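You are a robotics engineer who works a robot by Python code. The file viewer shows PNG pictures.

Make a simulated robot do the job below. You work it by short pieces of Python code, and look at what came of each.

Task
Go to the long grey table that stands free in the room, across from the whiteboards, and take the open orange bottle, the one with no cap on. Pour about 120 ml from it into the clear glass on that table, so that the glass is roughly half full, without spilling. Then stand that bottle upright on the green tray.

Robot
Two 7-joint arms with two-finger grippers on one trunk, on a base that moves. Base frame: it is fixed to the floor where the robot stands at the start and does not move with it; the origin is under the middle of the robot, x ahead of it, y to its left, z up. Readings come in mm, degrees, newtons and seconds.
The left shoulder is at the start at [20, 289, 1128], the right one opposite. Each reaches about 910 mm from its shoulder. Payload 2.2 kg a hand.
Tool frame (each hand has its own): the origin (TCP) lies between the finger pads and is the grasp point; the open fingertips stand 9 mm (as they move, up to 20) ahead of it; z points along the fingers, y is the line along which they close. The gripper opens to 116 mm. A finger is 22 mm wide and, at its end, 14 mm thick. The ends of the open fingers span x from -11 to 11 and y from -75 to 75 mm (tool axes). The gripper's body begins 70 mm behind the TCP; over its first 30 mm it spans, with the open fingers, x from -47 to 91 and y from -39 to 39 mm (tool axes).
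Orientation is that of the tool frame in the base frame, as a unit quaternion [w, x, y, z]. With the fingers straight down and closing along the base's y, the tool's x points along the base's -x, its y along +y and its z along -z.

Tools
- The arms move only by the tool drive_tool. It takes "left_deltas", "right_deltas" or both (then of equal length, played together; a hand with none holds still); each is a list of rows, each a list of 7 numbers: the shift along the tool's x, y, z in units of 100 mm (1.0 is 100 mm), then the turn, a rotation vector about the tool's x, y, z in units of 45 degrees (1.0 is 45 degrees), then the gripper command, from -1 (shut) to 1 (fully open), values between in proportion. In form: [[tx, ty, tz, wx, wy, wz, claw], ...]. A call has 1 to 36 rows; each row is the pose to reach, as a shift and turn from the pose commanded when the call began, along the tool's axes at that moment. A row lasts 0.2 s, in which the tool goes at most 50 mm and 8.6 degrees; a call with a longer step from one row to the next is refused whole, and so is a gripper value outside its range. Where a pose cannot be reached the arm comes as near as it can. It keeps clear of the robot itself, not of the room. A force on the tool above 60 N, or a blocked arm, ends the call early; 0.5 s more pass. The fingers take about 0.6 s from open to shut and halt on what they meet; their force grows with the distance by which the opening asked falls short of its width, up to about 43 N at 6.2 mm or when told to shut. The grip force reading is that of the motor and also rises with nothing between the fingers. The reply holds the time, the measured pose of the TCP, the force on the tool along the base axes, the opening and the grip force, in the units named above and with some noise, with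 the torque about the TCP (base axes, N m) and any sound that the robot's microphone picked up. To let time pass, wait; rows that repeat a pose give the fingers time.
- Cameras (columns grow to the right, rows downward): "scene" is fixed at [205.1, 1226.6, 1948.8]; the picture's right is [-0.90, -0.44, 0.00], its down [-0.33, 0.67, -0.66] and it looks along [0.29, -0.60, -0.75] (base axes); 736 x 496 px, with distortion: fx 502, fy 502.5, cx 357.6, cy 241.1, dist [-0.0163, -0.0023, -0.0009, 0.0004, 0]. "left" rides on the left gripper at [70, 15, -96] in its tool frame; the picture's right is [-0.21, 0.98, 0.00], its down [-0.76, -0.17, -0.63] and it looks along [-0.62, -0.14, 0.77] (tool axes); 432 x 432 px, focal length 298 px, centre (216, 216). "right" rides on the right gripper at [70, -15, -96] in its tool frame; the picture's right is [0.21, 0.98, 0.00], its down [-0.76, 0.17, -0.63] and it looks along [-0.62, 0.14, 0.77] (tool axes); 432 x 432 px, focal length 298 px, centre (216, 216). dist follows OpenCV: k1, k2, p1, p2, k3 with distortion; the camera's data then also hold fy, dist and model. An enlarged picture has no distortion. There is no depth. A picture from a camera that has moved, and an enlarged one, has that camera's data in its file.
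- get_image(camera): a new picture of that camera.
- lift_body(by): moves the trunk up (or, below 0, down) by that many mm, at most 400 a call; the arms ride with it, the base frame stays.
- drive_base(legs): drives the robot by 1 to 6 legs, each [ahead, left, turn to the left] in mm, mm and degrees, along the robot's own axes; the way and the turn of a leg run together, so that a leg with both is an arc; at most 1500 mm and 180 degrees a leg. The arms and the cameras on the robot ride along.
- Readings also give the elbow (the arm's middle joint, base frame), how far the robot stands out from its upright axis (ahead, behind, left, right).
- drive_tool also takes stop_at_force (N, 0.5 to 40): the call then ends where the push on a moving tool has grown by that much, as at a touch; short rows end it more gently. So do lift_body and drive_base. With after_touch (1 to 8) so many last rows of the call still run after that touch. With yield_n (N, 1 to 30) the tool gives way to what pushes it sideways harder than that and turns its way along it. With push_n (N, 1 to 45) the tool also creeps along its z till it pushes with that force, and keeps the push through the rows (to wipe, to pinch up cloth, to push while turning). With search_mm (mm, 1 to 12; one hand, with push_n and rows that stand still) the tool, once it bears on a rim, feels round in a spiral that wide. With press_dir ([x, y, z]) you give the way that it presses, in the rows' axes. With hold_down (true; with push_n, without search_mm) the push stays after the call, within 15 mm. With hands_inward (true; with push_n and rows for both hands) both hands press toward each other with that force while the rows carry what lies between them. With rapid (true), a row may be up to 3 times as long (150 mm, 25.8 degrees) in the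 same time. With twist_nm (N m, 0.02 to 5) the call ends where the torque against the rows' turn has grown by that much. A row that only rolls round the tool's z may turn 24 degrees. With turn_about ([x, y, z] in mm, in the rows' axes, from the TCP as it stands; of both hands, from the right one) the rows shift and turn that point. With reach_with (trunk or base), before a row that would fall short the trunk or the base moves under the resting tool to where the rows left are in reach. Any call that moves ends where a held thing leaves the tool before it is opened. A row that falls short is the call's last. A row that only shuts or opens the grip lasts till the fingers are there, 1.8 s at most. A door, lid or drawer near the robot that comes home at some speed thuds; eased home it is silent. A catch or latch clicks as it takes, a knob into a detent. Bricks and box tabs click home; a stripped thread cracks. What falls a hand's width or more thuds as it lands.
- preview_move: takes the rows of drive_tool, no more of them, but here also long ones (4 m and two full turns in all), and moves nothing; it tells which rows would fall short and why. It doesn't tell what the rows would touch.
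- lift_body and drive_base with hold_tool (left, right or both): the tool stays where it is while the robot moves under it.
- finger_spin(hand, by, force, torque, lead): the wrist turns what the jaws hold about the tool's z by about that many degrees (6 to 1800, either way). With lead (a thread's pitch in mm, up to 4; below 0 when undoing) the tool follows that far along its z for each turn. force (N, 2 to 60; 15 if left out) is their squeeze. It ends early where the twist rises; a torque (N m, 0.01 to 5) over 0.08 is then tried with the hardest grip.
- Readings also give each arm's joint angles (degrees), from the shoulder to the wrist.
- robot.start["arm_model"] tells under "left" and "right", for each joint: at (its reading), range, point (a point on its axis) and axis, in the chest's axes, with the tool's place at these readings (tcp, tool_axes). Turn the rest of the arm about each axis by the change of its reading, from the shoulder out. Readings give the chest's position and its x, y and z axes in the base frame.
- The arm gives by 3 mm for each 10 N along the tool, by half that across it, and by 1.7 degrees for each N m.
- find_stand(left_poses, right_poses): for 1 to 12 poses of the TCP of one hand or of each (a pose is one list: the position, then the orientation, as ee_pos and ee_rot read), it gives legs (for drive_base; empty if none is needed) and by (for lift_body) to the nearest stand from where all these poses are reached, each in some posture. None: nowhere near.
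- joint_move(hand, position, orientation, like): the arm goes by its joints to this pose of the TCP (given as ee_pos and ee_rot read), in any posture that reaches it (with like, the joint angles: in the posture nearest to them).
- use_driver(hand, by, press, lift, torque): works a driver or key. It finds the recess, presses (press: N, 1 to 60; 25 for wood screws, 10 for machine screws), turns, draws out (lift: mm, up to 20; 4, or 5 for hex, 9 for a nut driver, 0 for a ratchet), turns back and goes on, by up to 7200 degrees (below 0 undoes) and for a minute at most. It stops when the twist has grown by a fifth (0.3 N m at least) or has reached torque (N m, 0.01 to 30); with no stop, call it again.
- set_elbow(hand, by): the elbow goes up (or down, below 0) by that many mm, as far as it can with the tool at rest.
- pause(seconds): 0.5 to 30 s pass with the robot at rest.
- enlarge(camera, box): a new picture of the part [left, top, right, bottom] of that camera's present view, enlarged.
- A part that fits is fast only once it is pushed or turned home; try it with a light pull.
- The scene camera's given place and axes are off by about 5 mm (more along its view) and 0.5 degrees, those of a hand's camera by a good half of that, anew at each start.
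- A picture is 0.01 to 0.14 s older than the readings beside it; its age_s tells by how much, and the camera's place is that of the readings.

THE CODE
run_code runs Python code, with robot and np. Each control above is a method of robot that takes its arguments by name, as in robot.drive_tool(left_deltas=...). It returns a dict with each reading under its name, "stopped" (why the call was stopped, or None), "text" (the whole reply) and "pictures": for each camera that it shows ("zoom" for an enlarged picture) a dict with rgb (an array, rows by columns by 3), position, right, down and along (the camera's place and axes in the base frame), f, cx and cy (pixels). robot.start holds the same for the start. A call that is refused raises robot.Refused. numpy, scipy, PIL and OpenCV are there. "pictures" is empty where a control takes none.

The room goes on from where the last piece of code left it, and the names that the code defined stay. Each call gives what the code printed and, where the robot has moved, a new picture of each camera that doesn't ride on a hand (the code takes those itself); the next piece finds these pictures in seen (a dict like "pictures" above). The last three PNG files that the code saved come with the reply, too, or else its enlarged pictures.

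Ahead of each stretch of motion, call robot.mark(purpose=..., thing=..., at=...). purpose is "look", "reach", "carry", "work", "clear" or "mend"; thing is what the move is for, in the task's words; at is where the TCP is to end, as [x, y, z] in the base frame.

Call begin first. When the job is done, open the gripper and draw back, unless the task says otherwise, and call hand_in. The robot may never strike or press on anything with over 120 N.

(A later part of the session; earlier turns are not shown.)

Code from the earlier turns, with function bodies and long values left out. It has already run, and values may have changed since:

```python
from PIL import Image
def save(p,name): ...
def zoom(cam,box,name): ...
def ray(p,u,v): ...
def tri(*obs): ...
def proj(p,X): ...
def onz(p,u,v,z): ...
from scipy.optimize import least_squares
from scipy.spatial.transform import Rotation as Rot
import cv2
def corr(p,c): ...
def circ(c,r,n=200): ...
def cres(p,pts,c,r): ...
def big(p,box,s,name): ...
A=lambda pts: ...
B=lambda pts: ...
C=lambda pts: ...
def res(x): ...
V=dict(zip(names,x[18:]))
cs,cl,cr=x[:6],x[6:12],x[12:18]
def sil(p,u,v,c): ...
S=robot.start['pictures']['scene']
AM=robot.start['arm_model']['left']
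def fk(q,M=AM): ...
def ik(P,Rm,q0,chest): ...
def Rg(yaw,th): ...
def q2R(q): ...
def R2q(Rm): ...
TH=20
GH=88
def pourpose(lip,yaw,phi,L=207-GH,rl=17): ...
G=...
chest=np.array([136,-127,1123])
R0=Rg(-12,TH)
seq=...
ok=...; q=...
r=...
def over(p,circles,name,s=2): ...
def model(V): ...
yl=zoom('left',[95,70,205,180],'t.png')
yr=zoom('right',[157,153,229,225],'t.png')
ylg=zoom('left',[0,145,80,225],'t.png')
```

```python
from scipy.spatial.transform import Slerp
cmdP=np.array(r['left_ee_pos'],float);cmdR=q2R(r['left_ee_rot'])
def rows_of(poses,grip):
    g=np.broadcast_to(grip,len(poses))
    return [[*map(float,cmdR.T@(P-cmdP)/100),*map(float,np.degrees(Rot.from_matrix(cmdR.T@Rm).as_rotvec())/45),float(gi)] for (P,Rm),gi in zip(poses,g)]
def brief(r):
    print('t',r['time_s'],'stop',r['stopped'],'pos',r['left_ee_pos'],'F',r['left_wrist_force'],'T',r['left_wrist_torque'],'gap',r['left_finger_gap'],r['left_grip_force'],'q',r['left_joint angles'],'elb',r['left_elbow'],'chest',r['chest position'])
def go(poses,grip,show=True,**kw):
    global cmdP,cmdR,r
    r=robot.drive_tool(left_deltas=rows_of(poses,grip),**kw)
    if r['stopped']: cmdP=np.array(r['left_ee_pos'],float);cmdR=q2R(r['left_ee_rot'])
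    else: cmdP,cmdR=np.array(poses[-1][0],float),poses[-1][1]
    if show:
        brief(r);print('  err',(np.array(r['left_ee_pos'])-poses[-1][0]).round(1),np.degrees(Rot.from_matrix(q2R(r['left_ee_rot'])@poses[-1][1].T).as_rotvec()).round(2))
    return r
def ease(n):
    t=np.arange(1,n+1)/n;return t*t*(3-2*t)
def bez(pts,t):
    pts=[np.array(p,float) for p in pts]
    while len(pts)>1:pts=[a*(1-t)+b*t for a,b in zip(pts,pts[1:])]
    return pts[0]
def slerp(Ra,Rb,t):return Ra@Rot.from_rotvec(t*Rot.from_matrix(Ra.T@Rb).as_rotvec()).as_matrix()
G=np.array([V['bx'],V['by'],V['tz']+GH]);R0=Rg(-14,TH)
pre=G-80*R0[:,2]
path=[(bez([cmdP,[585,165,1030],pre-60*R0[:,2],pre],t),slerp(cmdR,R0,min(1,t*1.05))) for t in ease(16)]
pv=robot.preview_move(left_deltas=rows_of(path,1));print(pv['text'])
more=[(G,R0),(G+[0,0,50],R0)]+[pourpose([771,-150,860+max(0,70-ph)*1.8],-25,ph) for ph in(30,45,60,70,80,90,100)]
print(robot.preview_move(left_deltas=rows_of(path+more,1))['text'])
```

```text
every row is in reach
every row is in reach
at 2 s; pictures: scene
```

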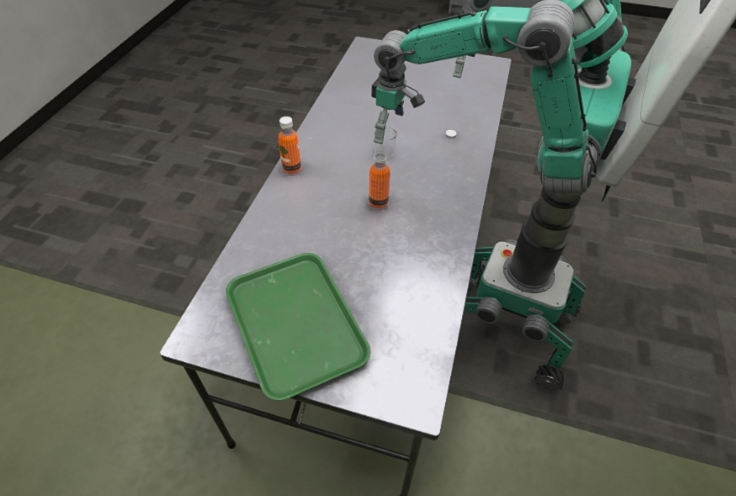

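```python
robot.mark(purpose='reach',thing='the open orange bottle',at=G.round(1).tolist())
go(path,1)
L3=robot.get_image(camera='left')['pictures']['left']
over(L3,model(V)+[circ((V['bx'],V['by'],V['tz']+GH),35.2,30)],'a.png')
z=zoom('scene',[340,120,500,260],'b.png')
```

```text
t 6.4 stop None pos [610.7, 110.8, 858.7] F [-0.4, -0.4, -0.6] T [-0.02, -0.03, -0.01] gap 114.5 0.1 q [115.9, 9.0, 5.1, 134.6, -15.2, 85.5, -14.1] elb [493.1, 212.5, 1258.0] chest [136.7, -127.4, 1127.4]
  err [-1.  -0.3  1.2] [0.05 0.18 0.14]
b.png (499, 736, 3) 1789.4 145.2 431.6
at 6 s; pictures: scene, a.png, b.png
```

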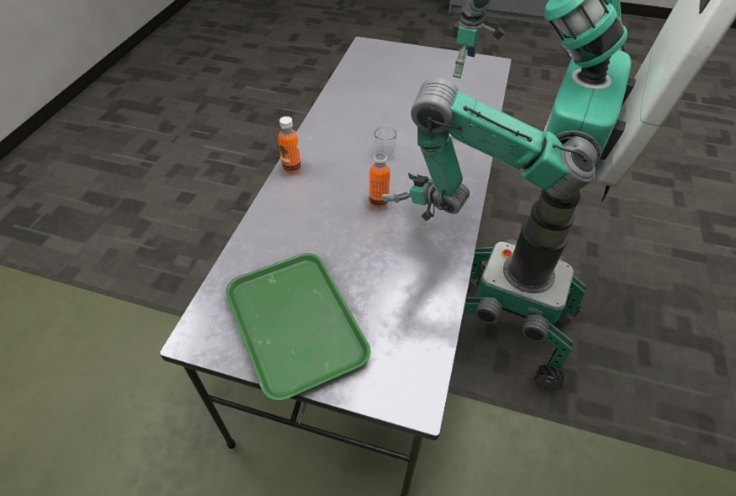

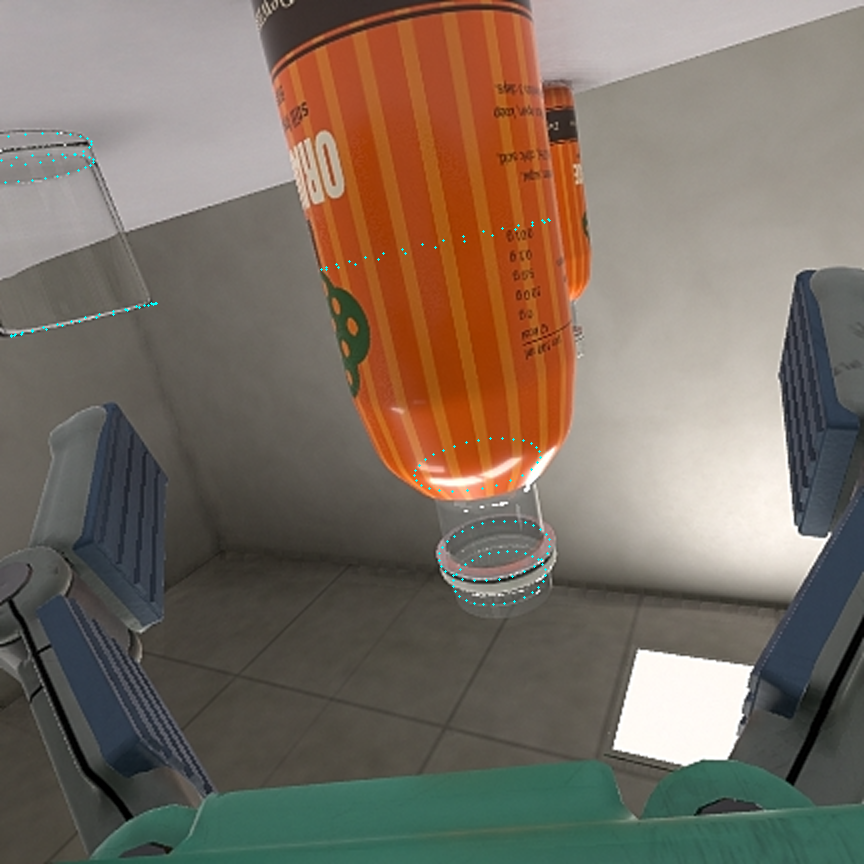

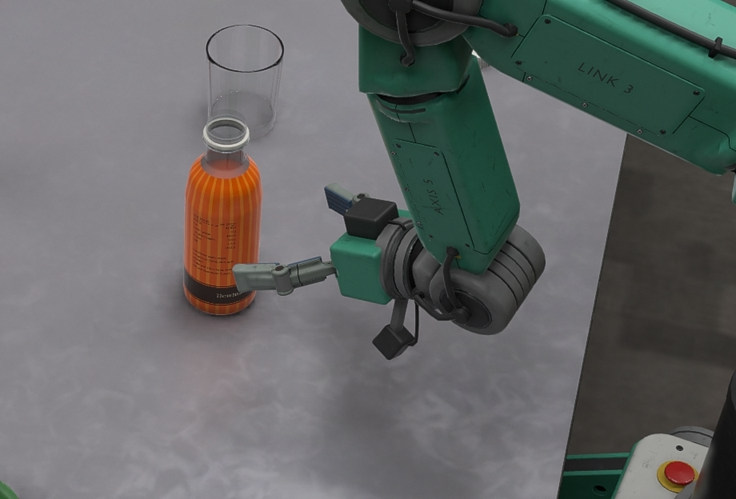

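```python
p0=robot.pause(seconds=2);print(p0['text'])
robot.mark(purpose='reach',thing='the open orange bottle',at=G.round(1).tolist())
h0=np.array([np.cos(np.radians(-14)),np.sin(np.radians(-14)),0])
G2=G+2*h0
st=cmdP.copy()
path=[(st+(G2-st)*t,R0) for t in ease(6)]+[(G2,R0)]*4
GR=66/58-1
go(path,[1]*5+[0.8,0.5,0.3,GR,GR]);print(r['text'])
L4=robot.get_image(camera='left')['pictures']['left']
over(L4,model(V)+[circ((V['bx'],V['by'],V['tz']+GH),35.2,30)],'a.png')
z=zoom('scene',[340,120,500,260],'b.png')
```

```text
time_s: 8.4
left_ee_pos: [610.8, 110.9, 858.5]
left_ee_rot: [0.568, 0.1, 0.814, -0.07]
left_wrist_force: [0.0, 0.2, -0.4]
left_mean force: [0.07, 0.1, 0.04]
left_wrist_torque: [0.02, -0.01, 0.01]
left_finger_gap: 114.5
left_grip_force: 0.1
left_joint angles: [115.8, 9.0, 5.1, 134.6, -15.2, 85.5, -14.1]
left_elbow: [493.1, 212.5, 1258.0]
right_ee_pos: [531.6, -169.8, 1158.0]
right_ee_rot: [-0.001, 0.002, 1.0, 0.0]
right_wrist_force: [-0.7, 0.4, -0.2]
right_mean force: [0.02, 0.17, -0.05]
right_wrist_torque: [0.02, 0.03, -0.02]
right_finger_gap: 114.1
right_grip_force: 0.1
right_joint angles: [162.8, -2.9, 38.8, 97.4, -9.3, -67.6, 41.6]
right_elbow: [283.1, -383.0, 1468.0]
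trunk travel left (down, up): [-271.0, 219.0]
robot x, y, heading: [129.1, -134.2, -0.3]
stands out: [505.0, 286.0, 402.0, 353.0]
chest position: [136.7, -127.4, 1127.4]
chest axes: [[1.0, -0.0038, -0.0035], [0.0038, 1.0, -0.0013], [0.0035, 0.0013, 1.0]]
t 11.5 stop None pos [687.6, 89.7, 831.8] F [-0.2, -0.7, 0.2] T [0.03, -0.01, -0.05] gap 66.0 6.4 q [112.6, 6.8, 8.0, 119.4, -12.7, 73.9, -11.8] elb [500.3, 195.6, 1236.5] chest [137.0, -127.7, 1127.4]
  err [ 1.  -2.8  1.7] [-0.23  0.21 -0.06]
time_s: 11.5
left_ee_pos: [687.6, 89.7, 831.8]
left_ee_rot: [0.568, 0.099, 0.814, -0.072]
left_wrist_force: [-0.2, -0.7, 0.2]
left_mean force: [-0.21, -0.4, -0.3]
left_wrist_torque: [0.03, -0.01, -0.05]
left_finger_gap: 66.0
left_grip_force: 6.4
left_joint angles: [112.6, 6.8, 8.0, 119.4, -12.7, 73.9, -11.8]
left_elbow: [500.3, 195.6, 1236.5]
right_ee_pos: [531.6, -169.9, 1158.0]
right_ee_rot: [-0.001, 0.002, 1.0, 0.0]
right_wrist_force: [0.2, 1.0, 0.8]
right_mean force: [-0.29, 0.06, 0.11]
right_wrist_torque: [0.02, -0.02, 0.0]
right_finger_gap: 114.1
right_grip_force: 0.1
right_joint angles: [162.9, -2.9, 38.8, 97.4, -9.3, -67.6, 41.7]
right_elbow: [282.8, -381.1, 1467.2]
left joints allow a turn about the tool's z of: [70.0, -310.0]
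trunk travel left (down, up): [-271.0, 219.0]
robot x, y, heading: [129.1, -134.2, -0.3]
stands out: [587.0, 286.0, 386.0, 353.0]
chest position: [137.0, -127.7, 1127.4]
chest axes: [[1.0, -0.0038, -0.0038], [0.0038, 1.0, -0.001], [0.0038, 0.001, 1.0]]
b.png (499, 736, 3) 1789.4 145.2 431.6
at 12 s; pictures: scene, a.png, b.png
```

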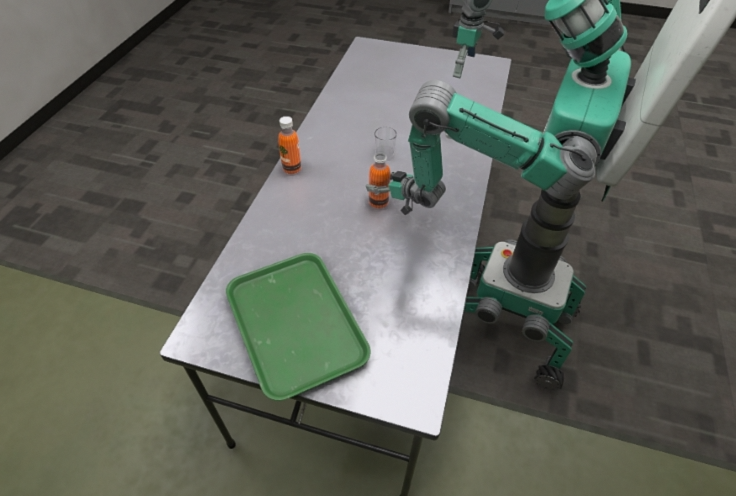

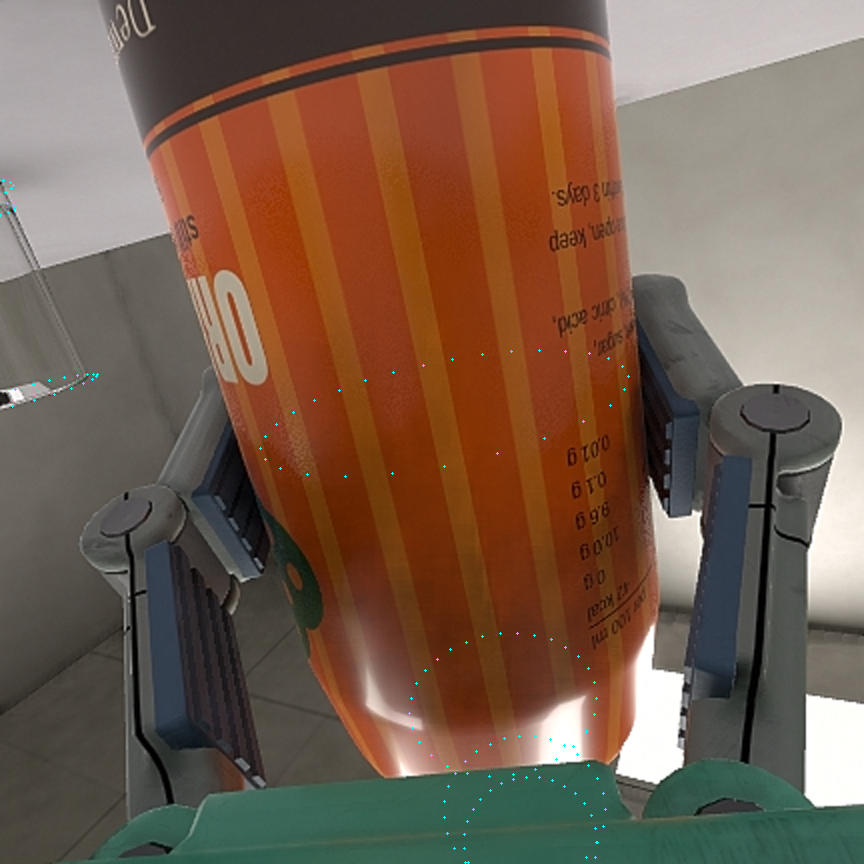

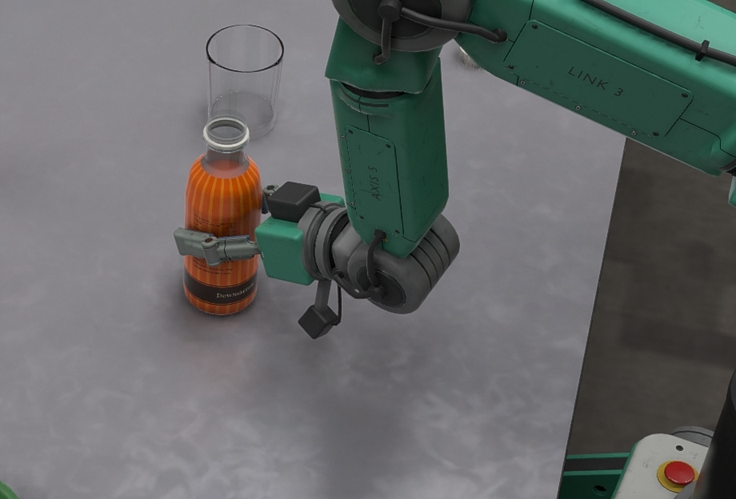

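```python
for yw in(-15,-25,-35):
    more=[(G2+[0,0,50],R0)]+[pourpose([771,-150,860+max(0,70-ph)*1.8],yw,ph) for ph in(15,30,45,60,70,80,90,100,110)]
    print(yw,robot.preview_move(left_deltas=rows_of(more,GR))['text'])
print(robot.preview_move(left_deltas=[[0,0,0,0,0,a/45,GR] for a in range(20,161,20)])['text'])
```

```text
-15 every row is in reach
-25 every row is in reach
-35 every row is in reach
every row is in reach
at 12 s; pictures: scene
```

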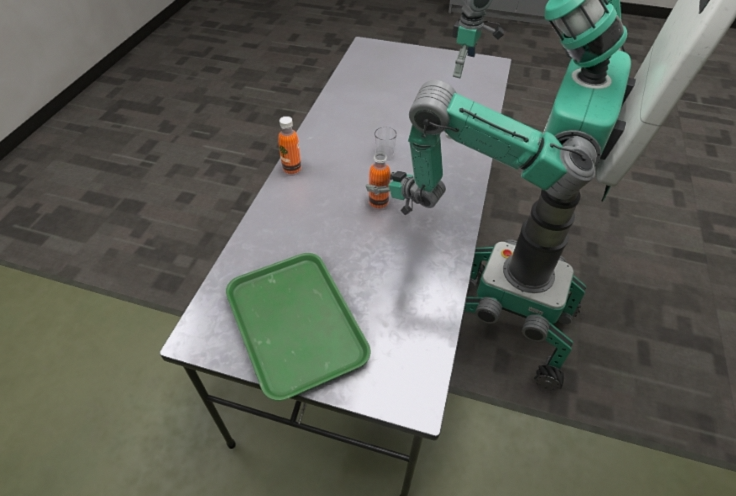

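```python
GR=61.5/58-1
go([(G2,R0)]*2,GR)
graspP=np.array(r['left_ee_pos']);graspR=q2R(r['left_ee_rot'])
zg=zoom('scene',[350,150,410,215],'t.png')
if r['left_grip_force']>18:
    YW=-22;R1=Rg(YW,TH);P1=np.array([795,-50,880.])
    robot.mark(purpose='carry',thing='the open orange bottle, to the glass',at=P1.tolist())
    path=[(bez([G2,G2+[0,0,55],[740,30,885],P1],t),slerp(R0,R1,t*t)) for t in ease(14)]
    go(path,GR)
    p1=robot.pause(seconds=3);print(p1['left_mean force'],p1['left_wrist_torque'],p1['left_finger_gap'],p1['left_grip_force'])
    R3=robot.get_image(camera='right')['pictures']['right'];save(R3,'R.png')
    L5=robot.get_image(camera='left')['pictures']['left'];save(L5,'L.png')
```

```text
t 12.5 stop None pos [687.3, 90.0, 831.9] F [-0.1, -0.5, 0.6] T [-0.08, 0.14, 0.02] gap 64.0 26.5 q [112.5, 6.8, 8.0, 119.5, -12.7, 74.1, -11.8] elb [501.3, 196.3, 1239.4] chest [137.0, -127.8, 1127.4]
  err [ 0.7 -2.5  1.8] [-0.29  0.22  0.03]
t.png (499, 736, 3) 3859.6 195.7 699.8
t 16.3 stop None pos [793.9, -51.4, 883.1] F [0.1, -0.5, -4.6] T [-0.02, 0.02, -0.02] gap 64.0 26.9 q [115.8, -4.4, 17.3, 98.4, -6.1, 50.3, -12.2] elb [494.0, 121.1, 1259.8] chest [138.6, -128.4, 1128.3]
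  err [-1.1 -1.4  3.1] [-0.2   0.2   0.02]
[0.01, -0.18, -5.49] [-0.01, -0.01, -0.03] 64.0 26.8
at 19 s; pictures: scene, t.png, R.png, L.png
```

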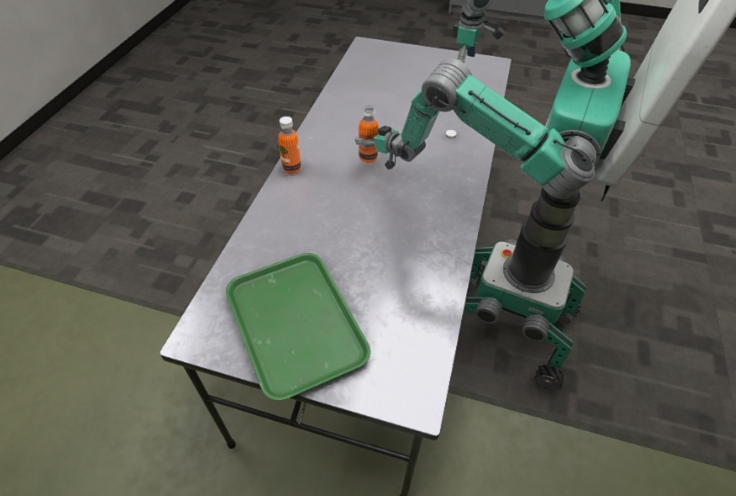

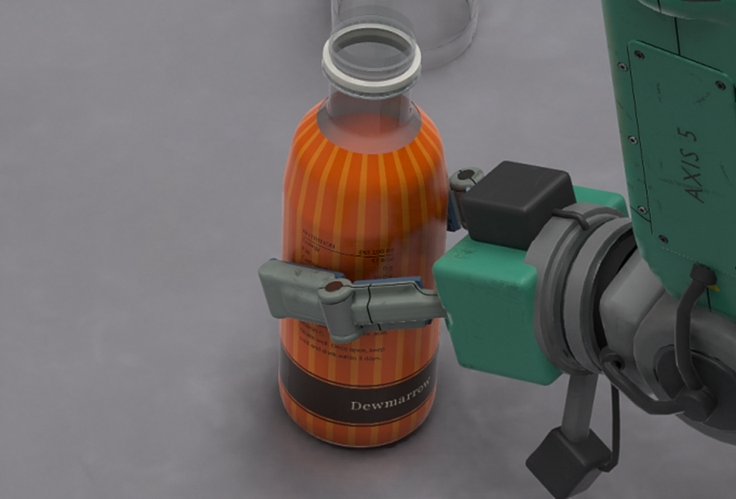

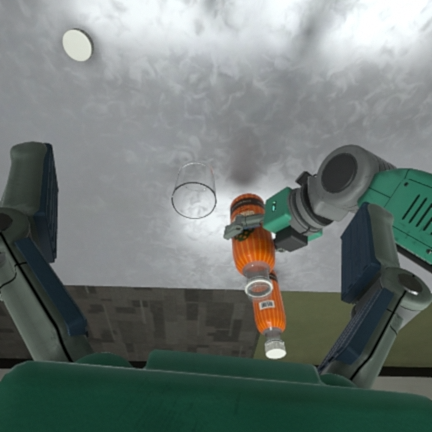

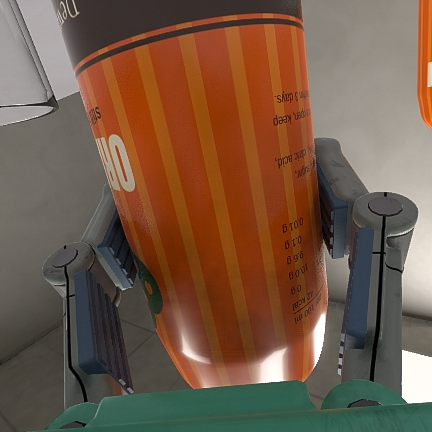

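```python
# bottle in the tool frame
b_base=graspR.T@(np.array([V['bx'],V['by'],V['tz']])-graspP);b_R=graspR.T.copy()
print('base in tool',b_base.round(1))
prof=[(0,31),(4,35.2),(128,35.2),(137,34.2),(147,31),(154,27.5),(161,21.8),(168,16.8),(207.5,16.8)]
def bmodel(P,Rm):
    return [(P+(Rm@(b_base[:,None]+b_R@circ((0,0,h),rr,24).T)).T) for h,rr in[(2,34.3),(161.2,21.8),(195.4,20.2),(207.3,17)]]
def cur(r):return np.array(r['left_ee_pos']),q2R(r['left_ee_rot'])
za=zoom('right',[165,160,315,310],'t.png');over(corr(za,cr),bmodel(*cur(p1))+model(V)[4:],'a.png')
zb=zoom('scene',[340,98,410,168],'t.png');over(corr(zb,cs),bmodel(*cur(p1))+model(V)[4:],'b.png')
import os;os.remove('t.png')
hs=np.arange(1.5,207.3,1.);xs=np.arange(-35,35.01,.5)
rin=np.interp(hs,*zip(*prof))-1.0
Wd=2*np.sqrt(np.clip(rin[:,None]**2-xs[None]**2,0,None))*.5
def keep(phi,head=0):
    c,s=np.cos(np.radians(phi)),np.sin(np.radians(phi));zz=hs[:,None]*c-xs[None]*s
    return Wd[zz<207.3*c-15.8*s+head].sum()/1000
print('cap',Wd.sum()/1000)
for ph in range(40,96,3):print(ph,round(keep(ph)),round(keep(ph,3)),round(keep(ph,6)))
```

```text
base in tool [85.4  2.7 27.8]
t.png (432, 432, 3) 858.5 146.9 161.3
t.png (499, 736, 3) 3576.6 243.7 1019.3
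cap 597.2572638993604
40 587 590 593
43 586 589 592
46 585 588 591
49 583 587 590
52 582 585 589
55 578 584 587
58 572 580 586
61 563 573 581
64 551 563 574
67 535 549 563
70 513 531 547
73 483 505 525
76 439 466 493
79 376 409 441
82 306 340 375
85 233 267 303
88 162 195 230
91 98 127 159
94 44 68 95
at 19 s; pictures: a.png, b.png
```

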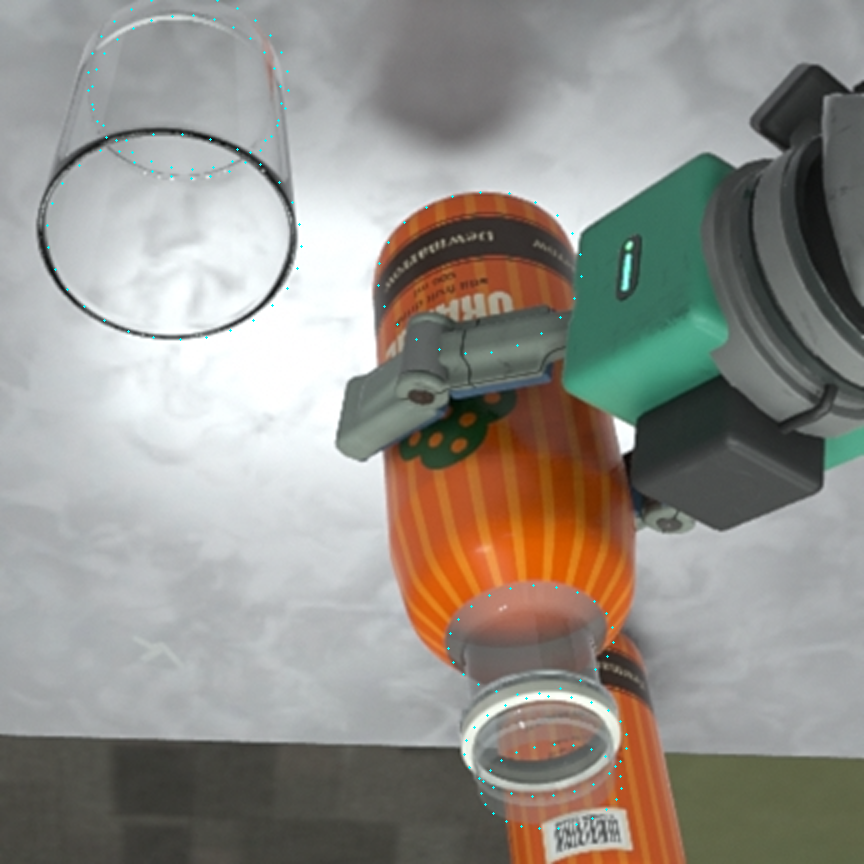

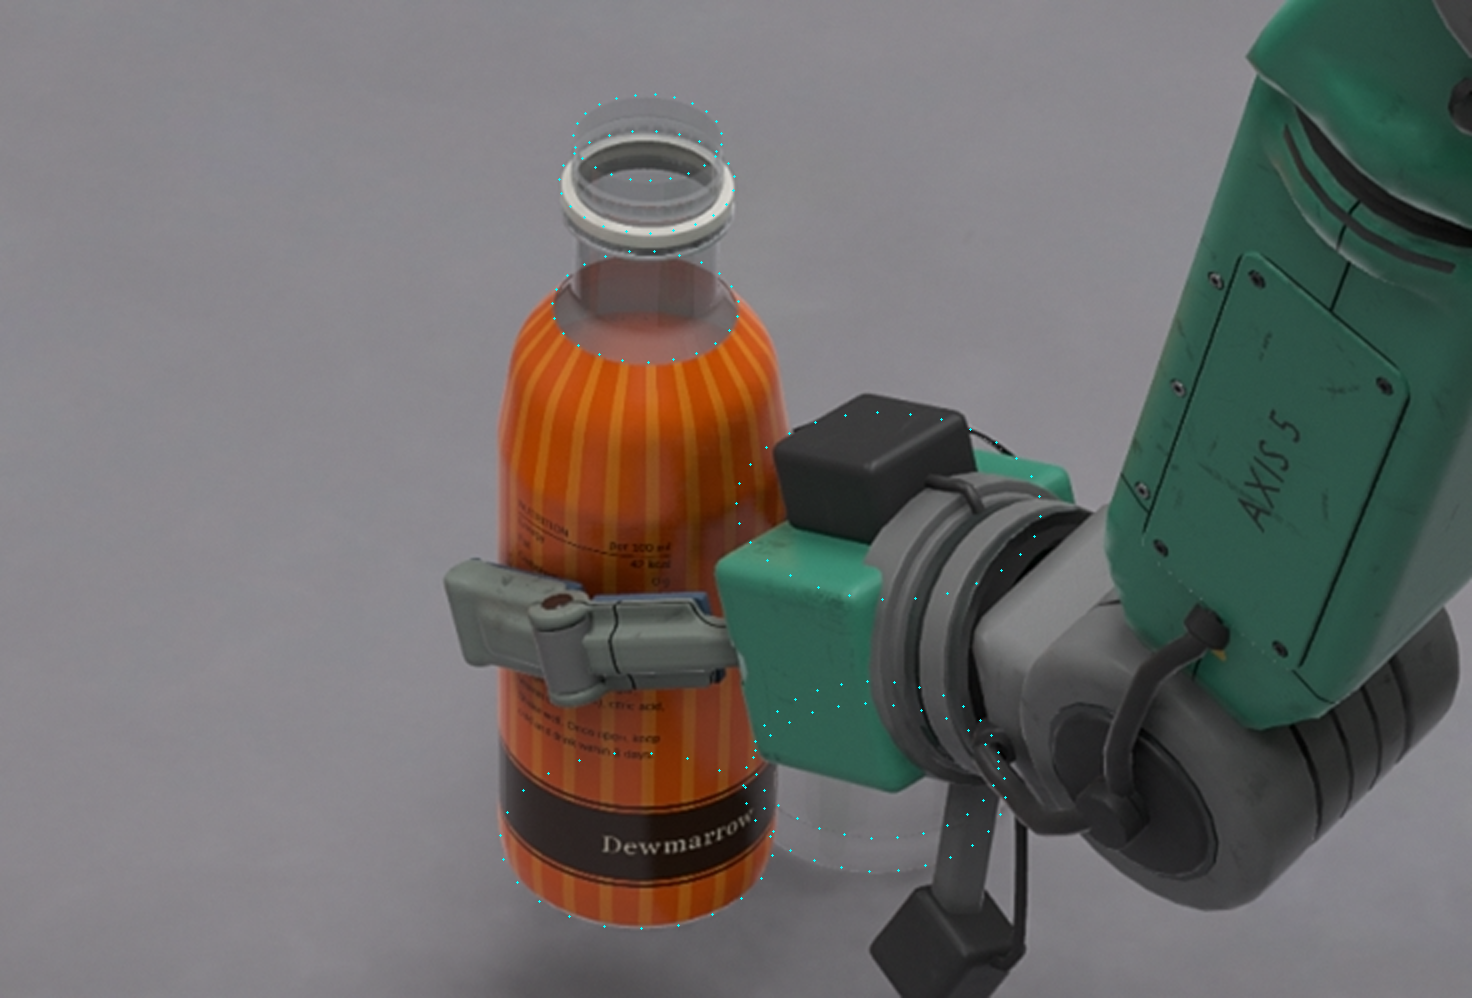

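```python
gc=np.array([V['gx'],V['gy']-0.5]);rimz=V['gz']+1;tz=V['tz']
y=np.radians(YW);hh=np.array([np.cos(y),np.sin(y),0]);dd=np.array([np.sin(y),-np.cos(y),0])
lip_t=b_base+b_R@np.array([0,0,207.3])+np.array([0,-17,0]);print(lip_t)
def lipz(ph):
    a=rimz+17;b=tz+17+207*np.cos(np.radians(ph))+18*np.sin(np.radians(ph));return 4*np.logaddexp(a/4,b/4)
off=np.array([1.1,1.4,-2.])
def Rp(ph):return Rot.from_rotvec(hh*np.radians(ph)).as_matrix()@R1
def PP(ph):
    lip=np.r_[gc,lipz(ph)]-12*dd;return lip-Rp(ph)@lip_t+off,Rp(ph)
def blend(ph,P0):
    w=np.clip(1-ph/56,0,1);w=w*w*(3-2*w)
    P,Rm=PP(ph);return P+w*(P0-PP(0)[0]),Rm
surf=np.vstack([circ((0,0,h),np.interp(h,*zip(*prof))+(3.4 if 188<h<196 else 0),36) for h in np.arange(0,208,3.)])
surf_t=(b_base[:,None]+b_R@surf.T).T
body=np.array([[a,b,c] for a in np.linspace(-55,91,12) for b in np.linspace(-42,42,8) for c in np.linspace(-140,-68,6)]+[[a,b,c] for a in(-13,13) for b in(-62,-50,50,62) for c in np.linspace(-70,18,8)])
def clear(P,Rm):
    o=[]
    for pts in(surf_t,body):
        X=P-off+pts@Rm.T;rr=np.linalg.norm(X[:,:2]-gc,axis=1)
        o+=[np.hypot(np.maximum(rr-40,0),np.maximum(X[:,2]-rimz,0)).min(),X[:,2].min()-tz]
    return np.round(o)
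Pe=PP(62)[0];Pa=PP(52)[0]
path=[(bez([P1,P1+[5,-5,0],Pe+(Pa-Pe)*1.5,Pe],t),Rp(62*t)) for t in ease(18)]
for (P,Rm),t in zip(path,ease(18)):print(round(62*t),P.round(),'lip',(P-off+Rm@lip_t-np.r_[gc,rimz]).round(),clear(P,Rm))
for ph in(66,70,74,78,82):print(ph,PP(ph)[0].round(),round(lipz(ph)-rimz),clear(*PP(ph)))
```

```text
[-109.2090043   -15.47893832  -43.55759411]
1 [795. -50. 880.] lip [ 13.  89. 165.] [34. 50. 29. 77.]
2 [796. -50. 880.] lip [ 12.  85. 165.] [34. 49. 27. 76.]
5 [796. -51. 879.] lip [ 11.  80. 163.] [36. 47. 24. 74.]
8 [797. -52. 878.] lip [ 10.  74. 161.] [38. 45. 20. 71.]
12 [799. -52. 876.] lip [  9.  66. 156.] [40. 43. 15. 67.]
16 [801. -52. 874.] lip [  7.  58. 150.] [41. 39. 12. 62.]
21 [803. -52. 870.] lip [  6.  50. 142.] [42. 36. 13. 57.]
26 [806. -52. 865.] lip [  6.  42. 132.] [41. 32. 15. 51.]
31 [808. -52. 860.] lip [  5.  34. 121.] [39. 28. 10. 45.]
36 [811. -51. 854.] lip [  5.  28. 108.] [36. 25. 11. 39.]
41 [814. -49. 849.] lip [ 5. 22. 95.] [32. 22. 14. 34.]
46 [816. -48. 844.] lip [ 5. 18. 82.] [27. 20. 18. 30.]
50 [818. -46. 839.] lip [ 5. 15. 70.] [23. 19. 23. 27.]
54 [819. -44. 835.] lip [ 5. 13. 59.] [20. 19. 19. 25.]
57 [821. -43. 832.] lip [ 5. 12. 51.] [17. 19. 15. 23.]
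60 [821. -41. 830.] lip [ 5. 11. 44.] [16. 19. 15. 23.]
61 [822. -40. 829.] lip [ 5. 11. 40.] [15. 20. 15. 22.]
62 [822. -40. 829.] lip [ 4. 11. 38.] [15. 20. 16. 22.]
66 [823. -38. 825.] 26 [12. 20. 18. 20.]
70 [824. -36. 825.] 18 [ 8. 25. 20. 20.]
74 [824. -34. 832.] 17 [ 9. 37. 22. 27.]
78 [825. -34. 840.] 17 [10. 50. 24. 35.]
82 [825. -33. 848.] 17 [11. 64. 25. 44.]
at 19 s; pictures: none, as the robot has not moved
```

```python
def lipz(ph):
    a=rimz+20;b=tz+19+207*np.cos(np.radians(ph))+18*np.sin(np.radians(ph));return 4*np.logaddexp(a/4,b/4)
Pe=PP(62)[0];Pa=PP(52)[0]
path=[(bez([P1,P1+[12,10,0],Pe+[-2,0,18],Pe],t),Rp(62*t)) for t in ease(20)]
print(np.min([clear(*p) for p in path],axis=0))
robot.mark(purpose='work',thing='pour from the open orange bottle into the clear glass',at=PP(79)[0].round(1).tolist())
go(path,GR)
def state(r):
    P,Rm=cur(r);ax=Rm@b_R[:,2];print('tilt',round(np.degrees(np.arccos(ax[2])),2),'lip-rim',(P+Rm@lip_t-np.r_[gc,rimz]).round(1))
state(r)
def look(name='a.png',ov=False):
    p=robot.enlarge(camera='right',box=[160,155,260,255])['pictures']['zoom']
    over(corr(p,cr),bmodel(*cur(r))+model(V)[4:] if ov else [],name);return p
pa=look(ov=True);zb=zoom('scene',[330,105,430,185],'b.png')
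```

```text
[16. 21. 16. 24.]
t 23.6 stop None pos [819.7, -41.5, 832.3] F [0.3, -0.4, -5.2] T [-0.06, 0.02, -0.02] gap 64.0 27.2 q [101.8, -10.2, 17.9, 85.3, 12.8, 67.3, -82.3] elb [510.0, 86.2, 1170.2] chest [138.7, -128.6, 1128.3]
  err [-2.2 -1.3  1.6] [-0.07  0.13  0.14]
tilt 62.22 lip-rim [ 3.7 11.1 40. ]
b.png (499, 736, 3) 3129.1 228.3 848.1
at 24 s; pictures: scene, a.png, b.png
```

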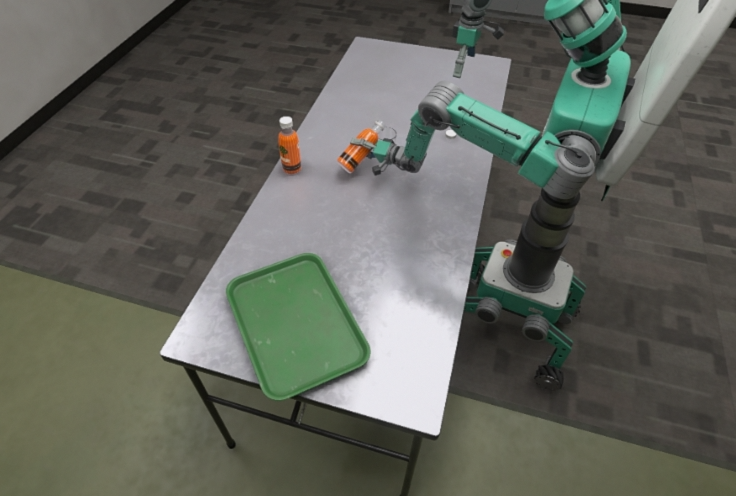

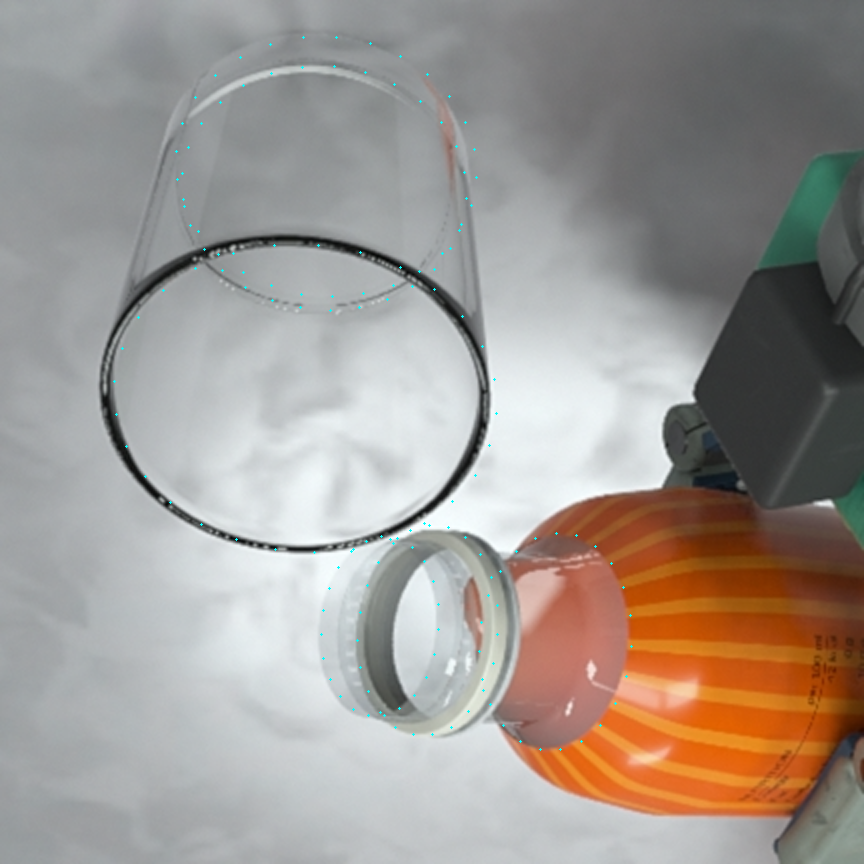

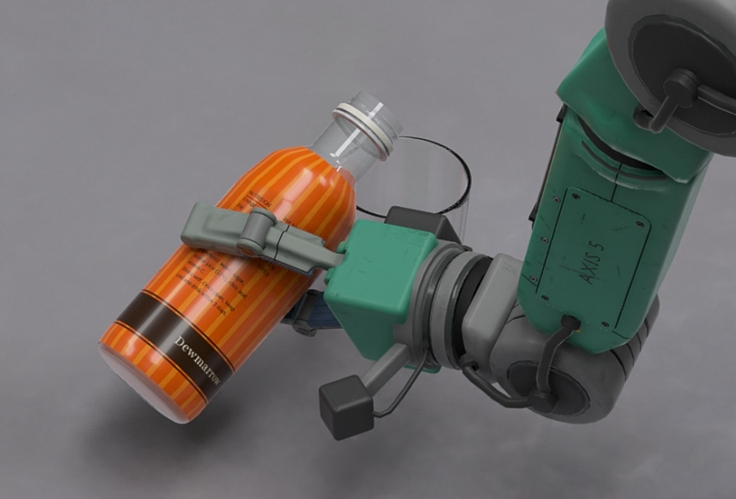

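```python
PH=62
def tilt(to,n,hold=0):
    global PH
    path=[PP(PH+(to-PH)*t) for t in ease(n)]+[PP(to)]*hold
    go(path,GR);PH=to;state(r);print('mean',r.get('left_mean force'),[l for l in r['text'].split('\n') if 'sound' in l or 'hear' in l])
tilt(73,12,4)
pa=look();zb=zoom('scene',[345,110,415,170],'b.png')
```

```text
t 27.4 stop None pos [823.3, -34.8, 834.5] F [0.1, 0.6, -6.0] T [-0.06, 0.01, 0.0] gap 64.0 27.3 q [100.0, -10.4, 17.2, 83.8, 12.5, 71.4, -92.1] elb [508.4, 84.0, 1161.9] chest [137.4, -130.0, 1127.7]
  err [-0.8 -0.1  1.9] [-0.28  0.08  0.09]
tilt 73.04 lip-rim [ 5.  12.5 20.6]
mean [-0.05, 0.09, -5.57] []
b.png (499, 736, 3) 4173.6 181.7 1089.3
at 29 s; pictures: scene, a.png, b.png
```

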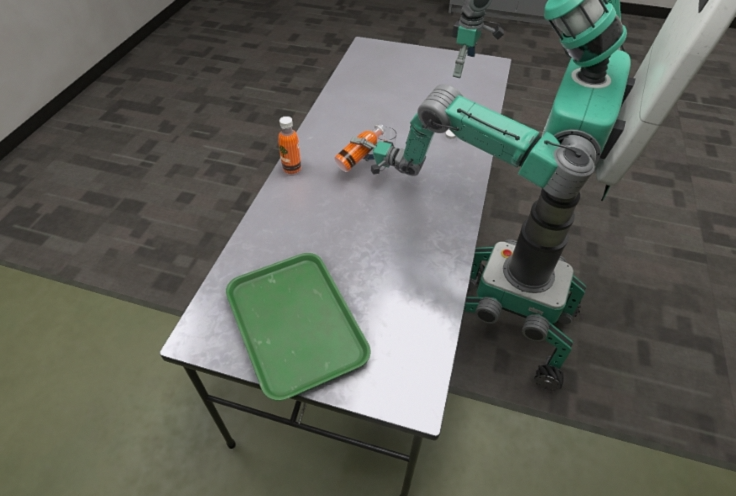

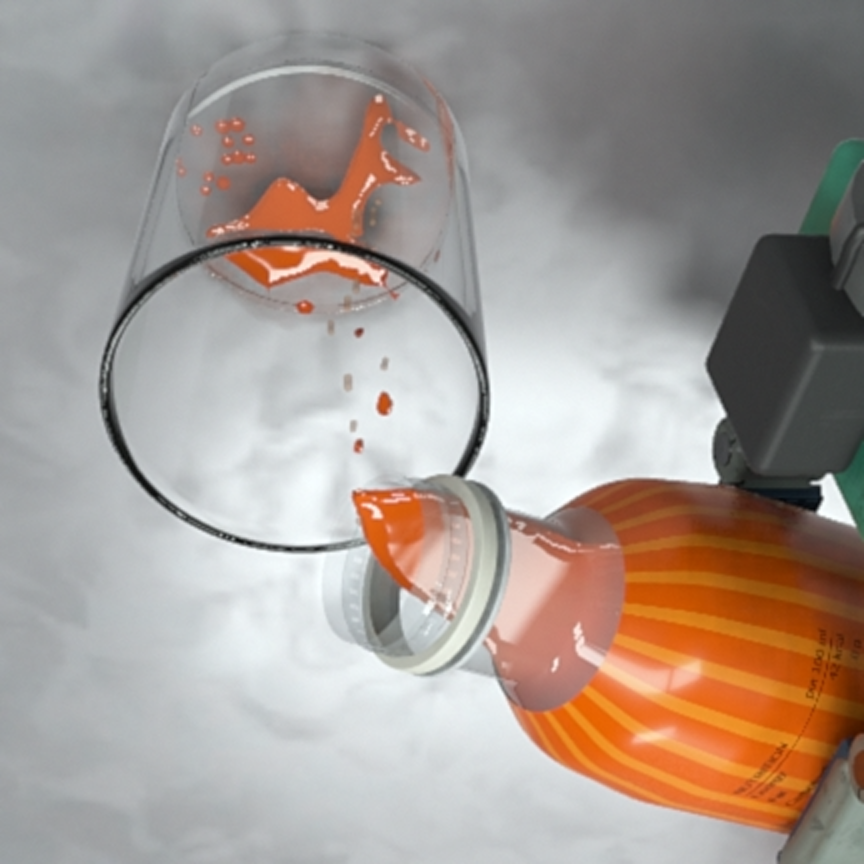

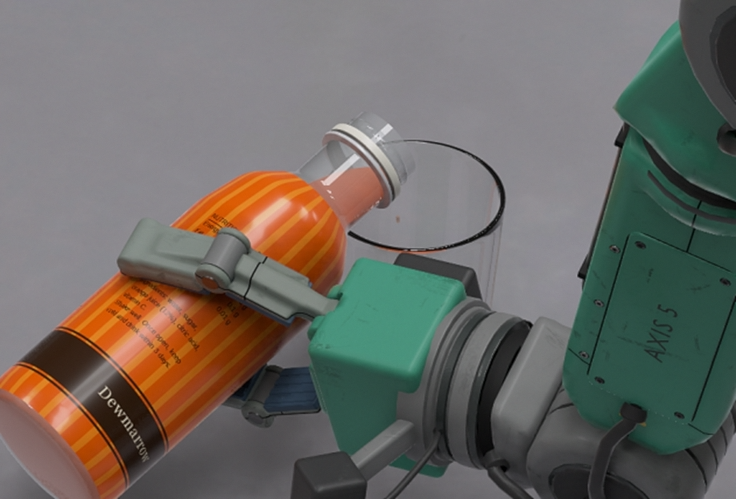

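```python
tilt(78,10,6)
pa=look();zb=zoom('scene',[345,110,415,170],'b.png')
```

```text
t 36.7 stop None pos [823.3, -34.5, 845.0] F [-0.8, 0.4, -5.0] T [-0.09, 0.02, 0.0] gap 64.0 26.5 q [100.9, -11.8, 15.7, 84.1, 13.6, 72.6, -95.2] elb [505.8, 75.2, 1168.5] chest [137.4, -130.0, 1127.7]
  err [-1.3 -1.   2.3] [-0.22  0.01 -0.01]
tilt 78.13 lip-rim [ 4.3 11.6 20.7]
mean [0.16, 0.02, -4.86] []
b.png (499, 736, 3) 4173.6 181.7 1089.3
at 38 s; pictures: scene, a.png, b.png
```

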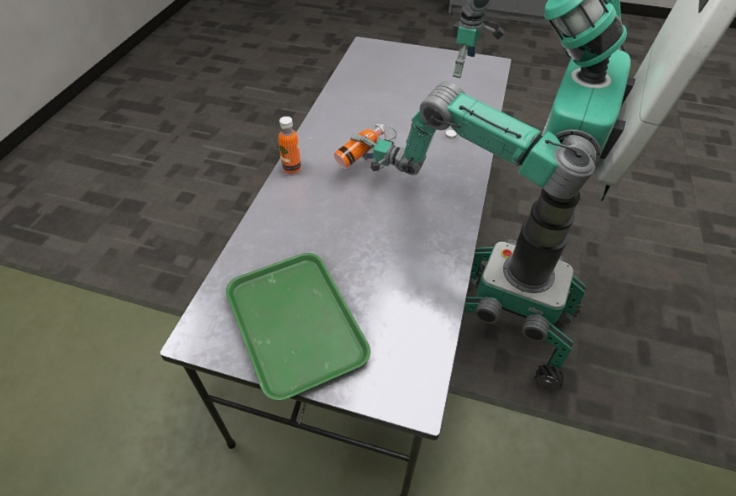

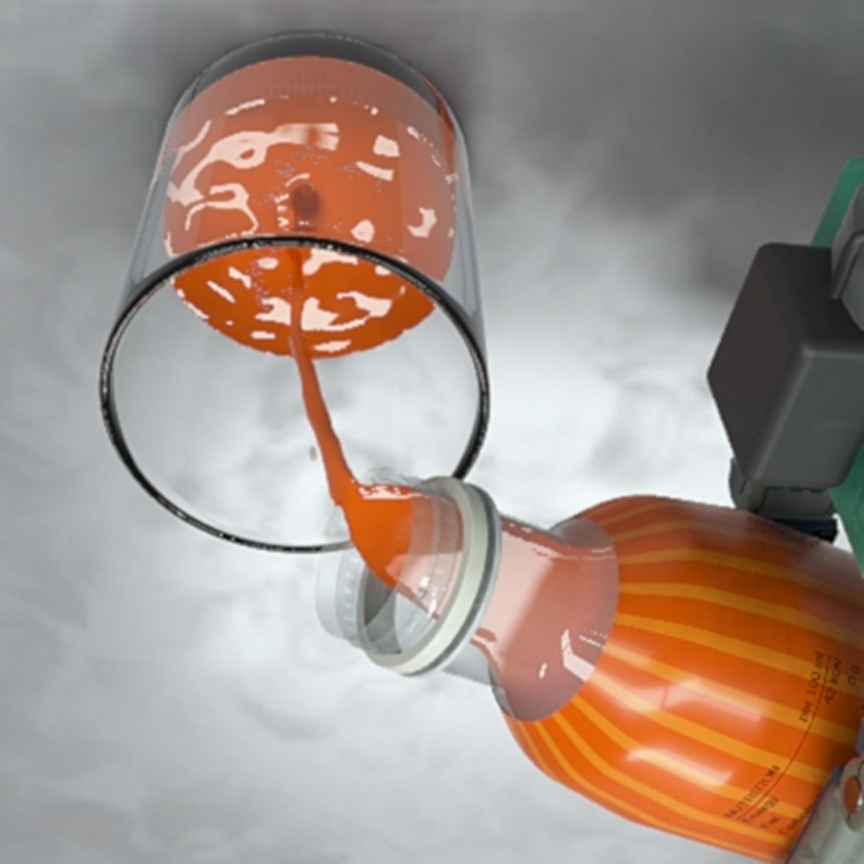

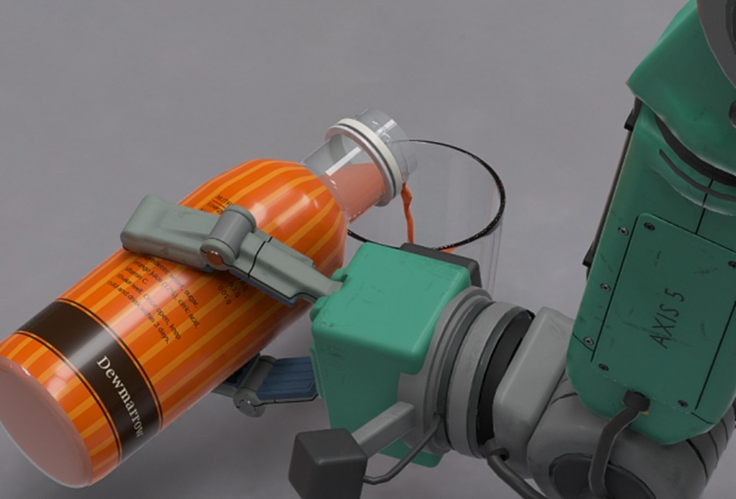

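```python
gcr=np.array([V['gx'],V['gy']-1.5])
def rin_g(h):return 32.3+(37.6-32.3)*h/81.7
def vol(h):return np.pi*h/3*(32.3**2+32.3*rin_g(h)+rin_g(h)**2)/1000
def level(p):
    q=corr(p,cr);im=p['rgb'].astype(float);m=(im[...,0]-im[...,2])>18
    H=np.arange(2,70,.25);out=[]
    for a in np.radians(np.arange(-50,-14,5)):
        X=np.c_[gcr[0]+rin_g(H)*np.cos(a),gcr[1]+rin_g(H)*np.sin(a),V['giz']+H];uv=proj(q,X).astype(int)
        k=m[uv[:,1],uv[:,0]];out.append(H[np.argmax(np.cumsum(np.where(k,1,-1)))])
    h=float(np.median(out));return h,vol(h)
print('before',level(pa))
def snap():return robot.enlarge(camera='right',box=[160,155,260,255])['pictures']['zoom']
pb=snap();h,v=level(pb);print('now',h,v)
if v<108:
    tilt(80.3,6,2)
    for i in range(14):
        pb=snap();h,v=level(pb);print(i,round(h,1),round(v))
        if v>=116:break
        pz=robot.pause(seconds=0.5);print(pz['time_s'],pz['left_mean force'])
tilt(68,7,0)
pz=robot.pause(seconds=3);print(pz['left_mean force'])
over(pb,[],'b.png')
pa=look();print(level(pa))
```

```text
before (20.5, 69.99499969078296)
now 28.75 99.77654044145828
t 45.0 stop None pos [823.1, -32.8, 850.0] F [0.0, -0.3, -4.3] T [-0.07, 0.02, -0.01] gap 64.0 26.5 q [100.9, -9.6, 18.3, 84.8, 12.0, 73.7, -100.0] elb [512.1, 84.5, 1167.6] chest [137.3, -130.0, 1127.5]
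  err [-1.6  0.5  2.5] [-0.23  0.33  0.14]
tilt 80.3 lip-rim [ 4.3 12.9 21.2]
mean [0.22, 0.29, -4.55] []
0 33.8 118
t 47.7 stop None pos [821.2, -38.1, 828.3] F [0.3, -1.0, -4.5] T [-0.08, 0.02, 0.0] gap 64.0 26.8 q [98.7, -6.9, 21.4, 83.7, 9.5, 70.2, -91.7] elb [514.7, 103.7, 1155.1] chest [137.2, -129.8, 1127.6]
  err [-2.1 -1.4  2.5] [-0.05  0.21 -0.19]
tilt 68.21 lip-rim [ 3.2 11.3 24.2]
mean None []
[-0.08, -0.14, -4.18]
(35.75, 125.7884206183264)
at 51 s; pictures: scene, b.png, a.png
```

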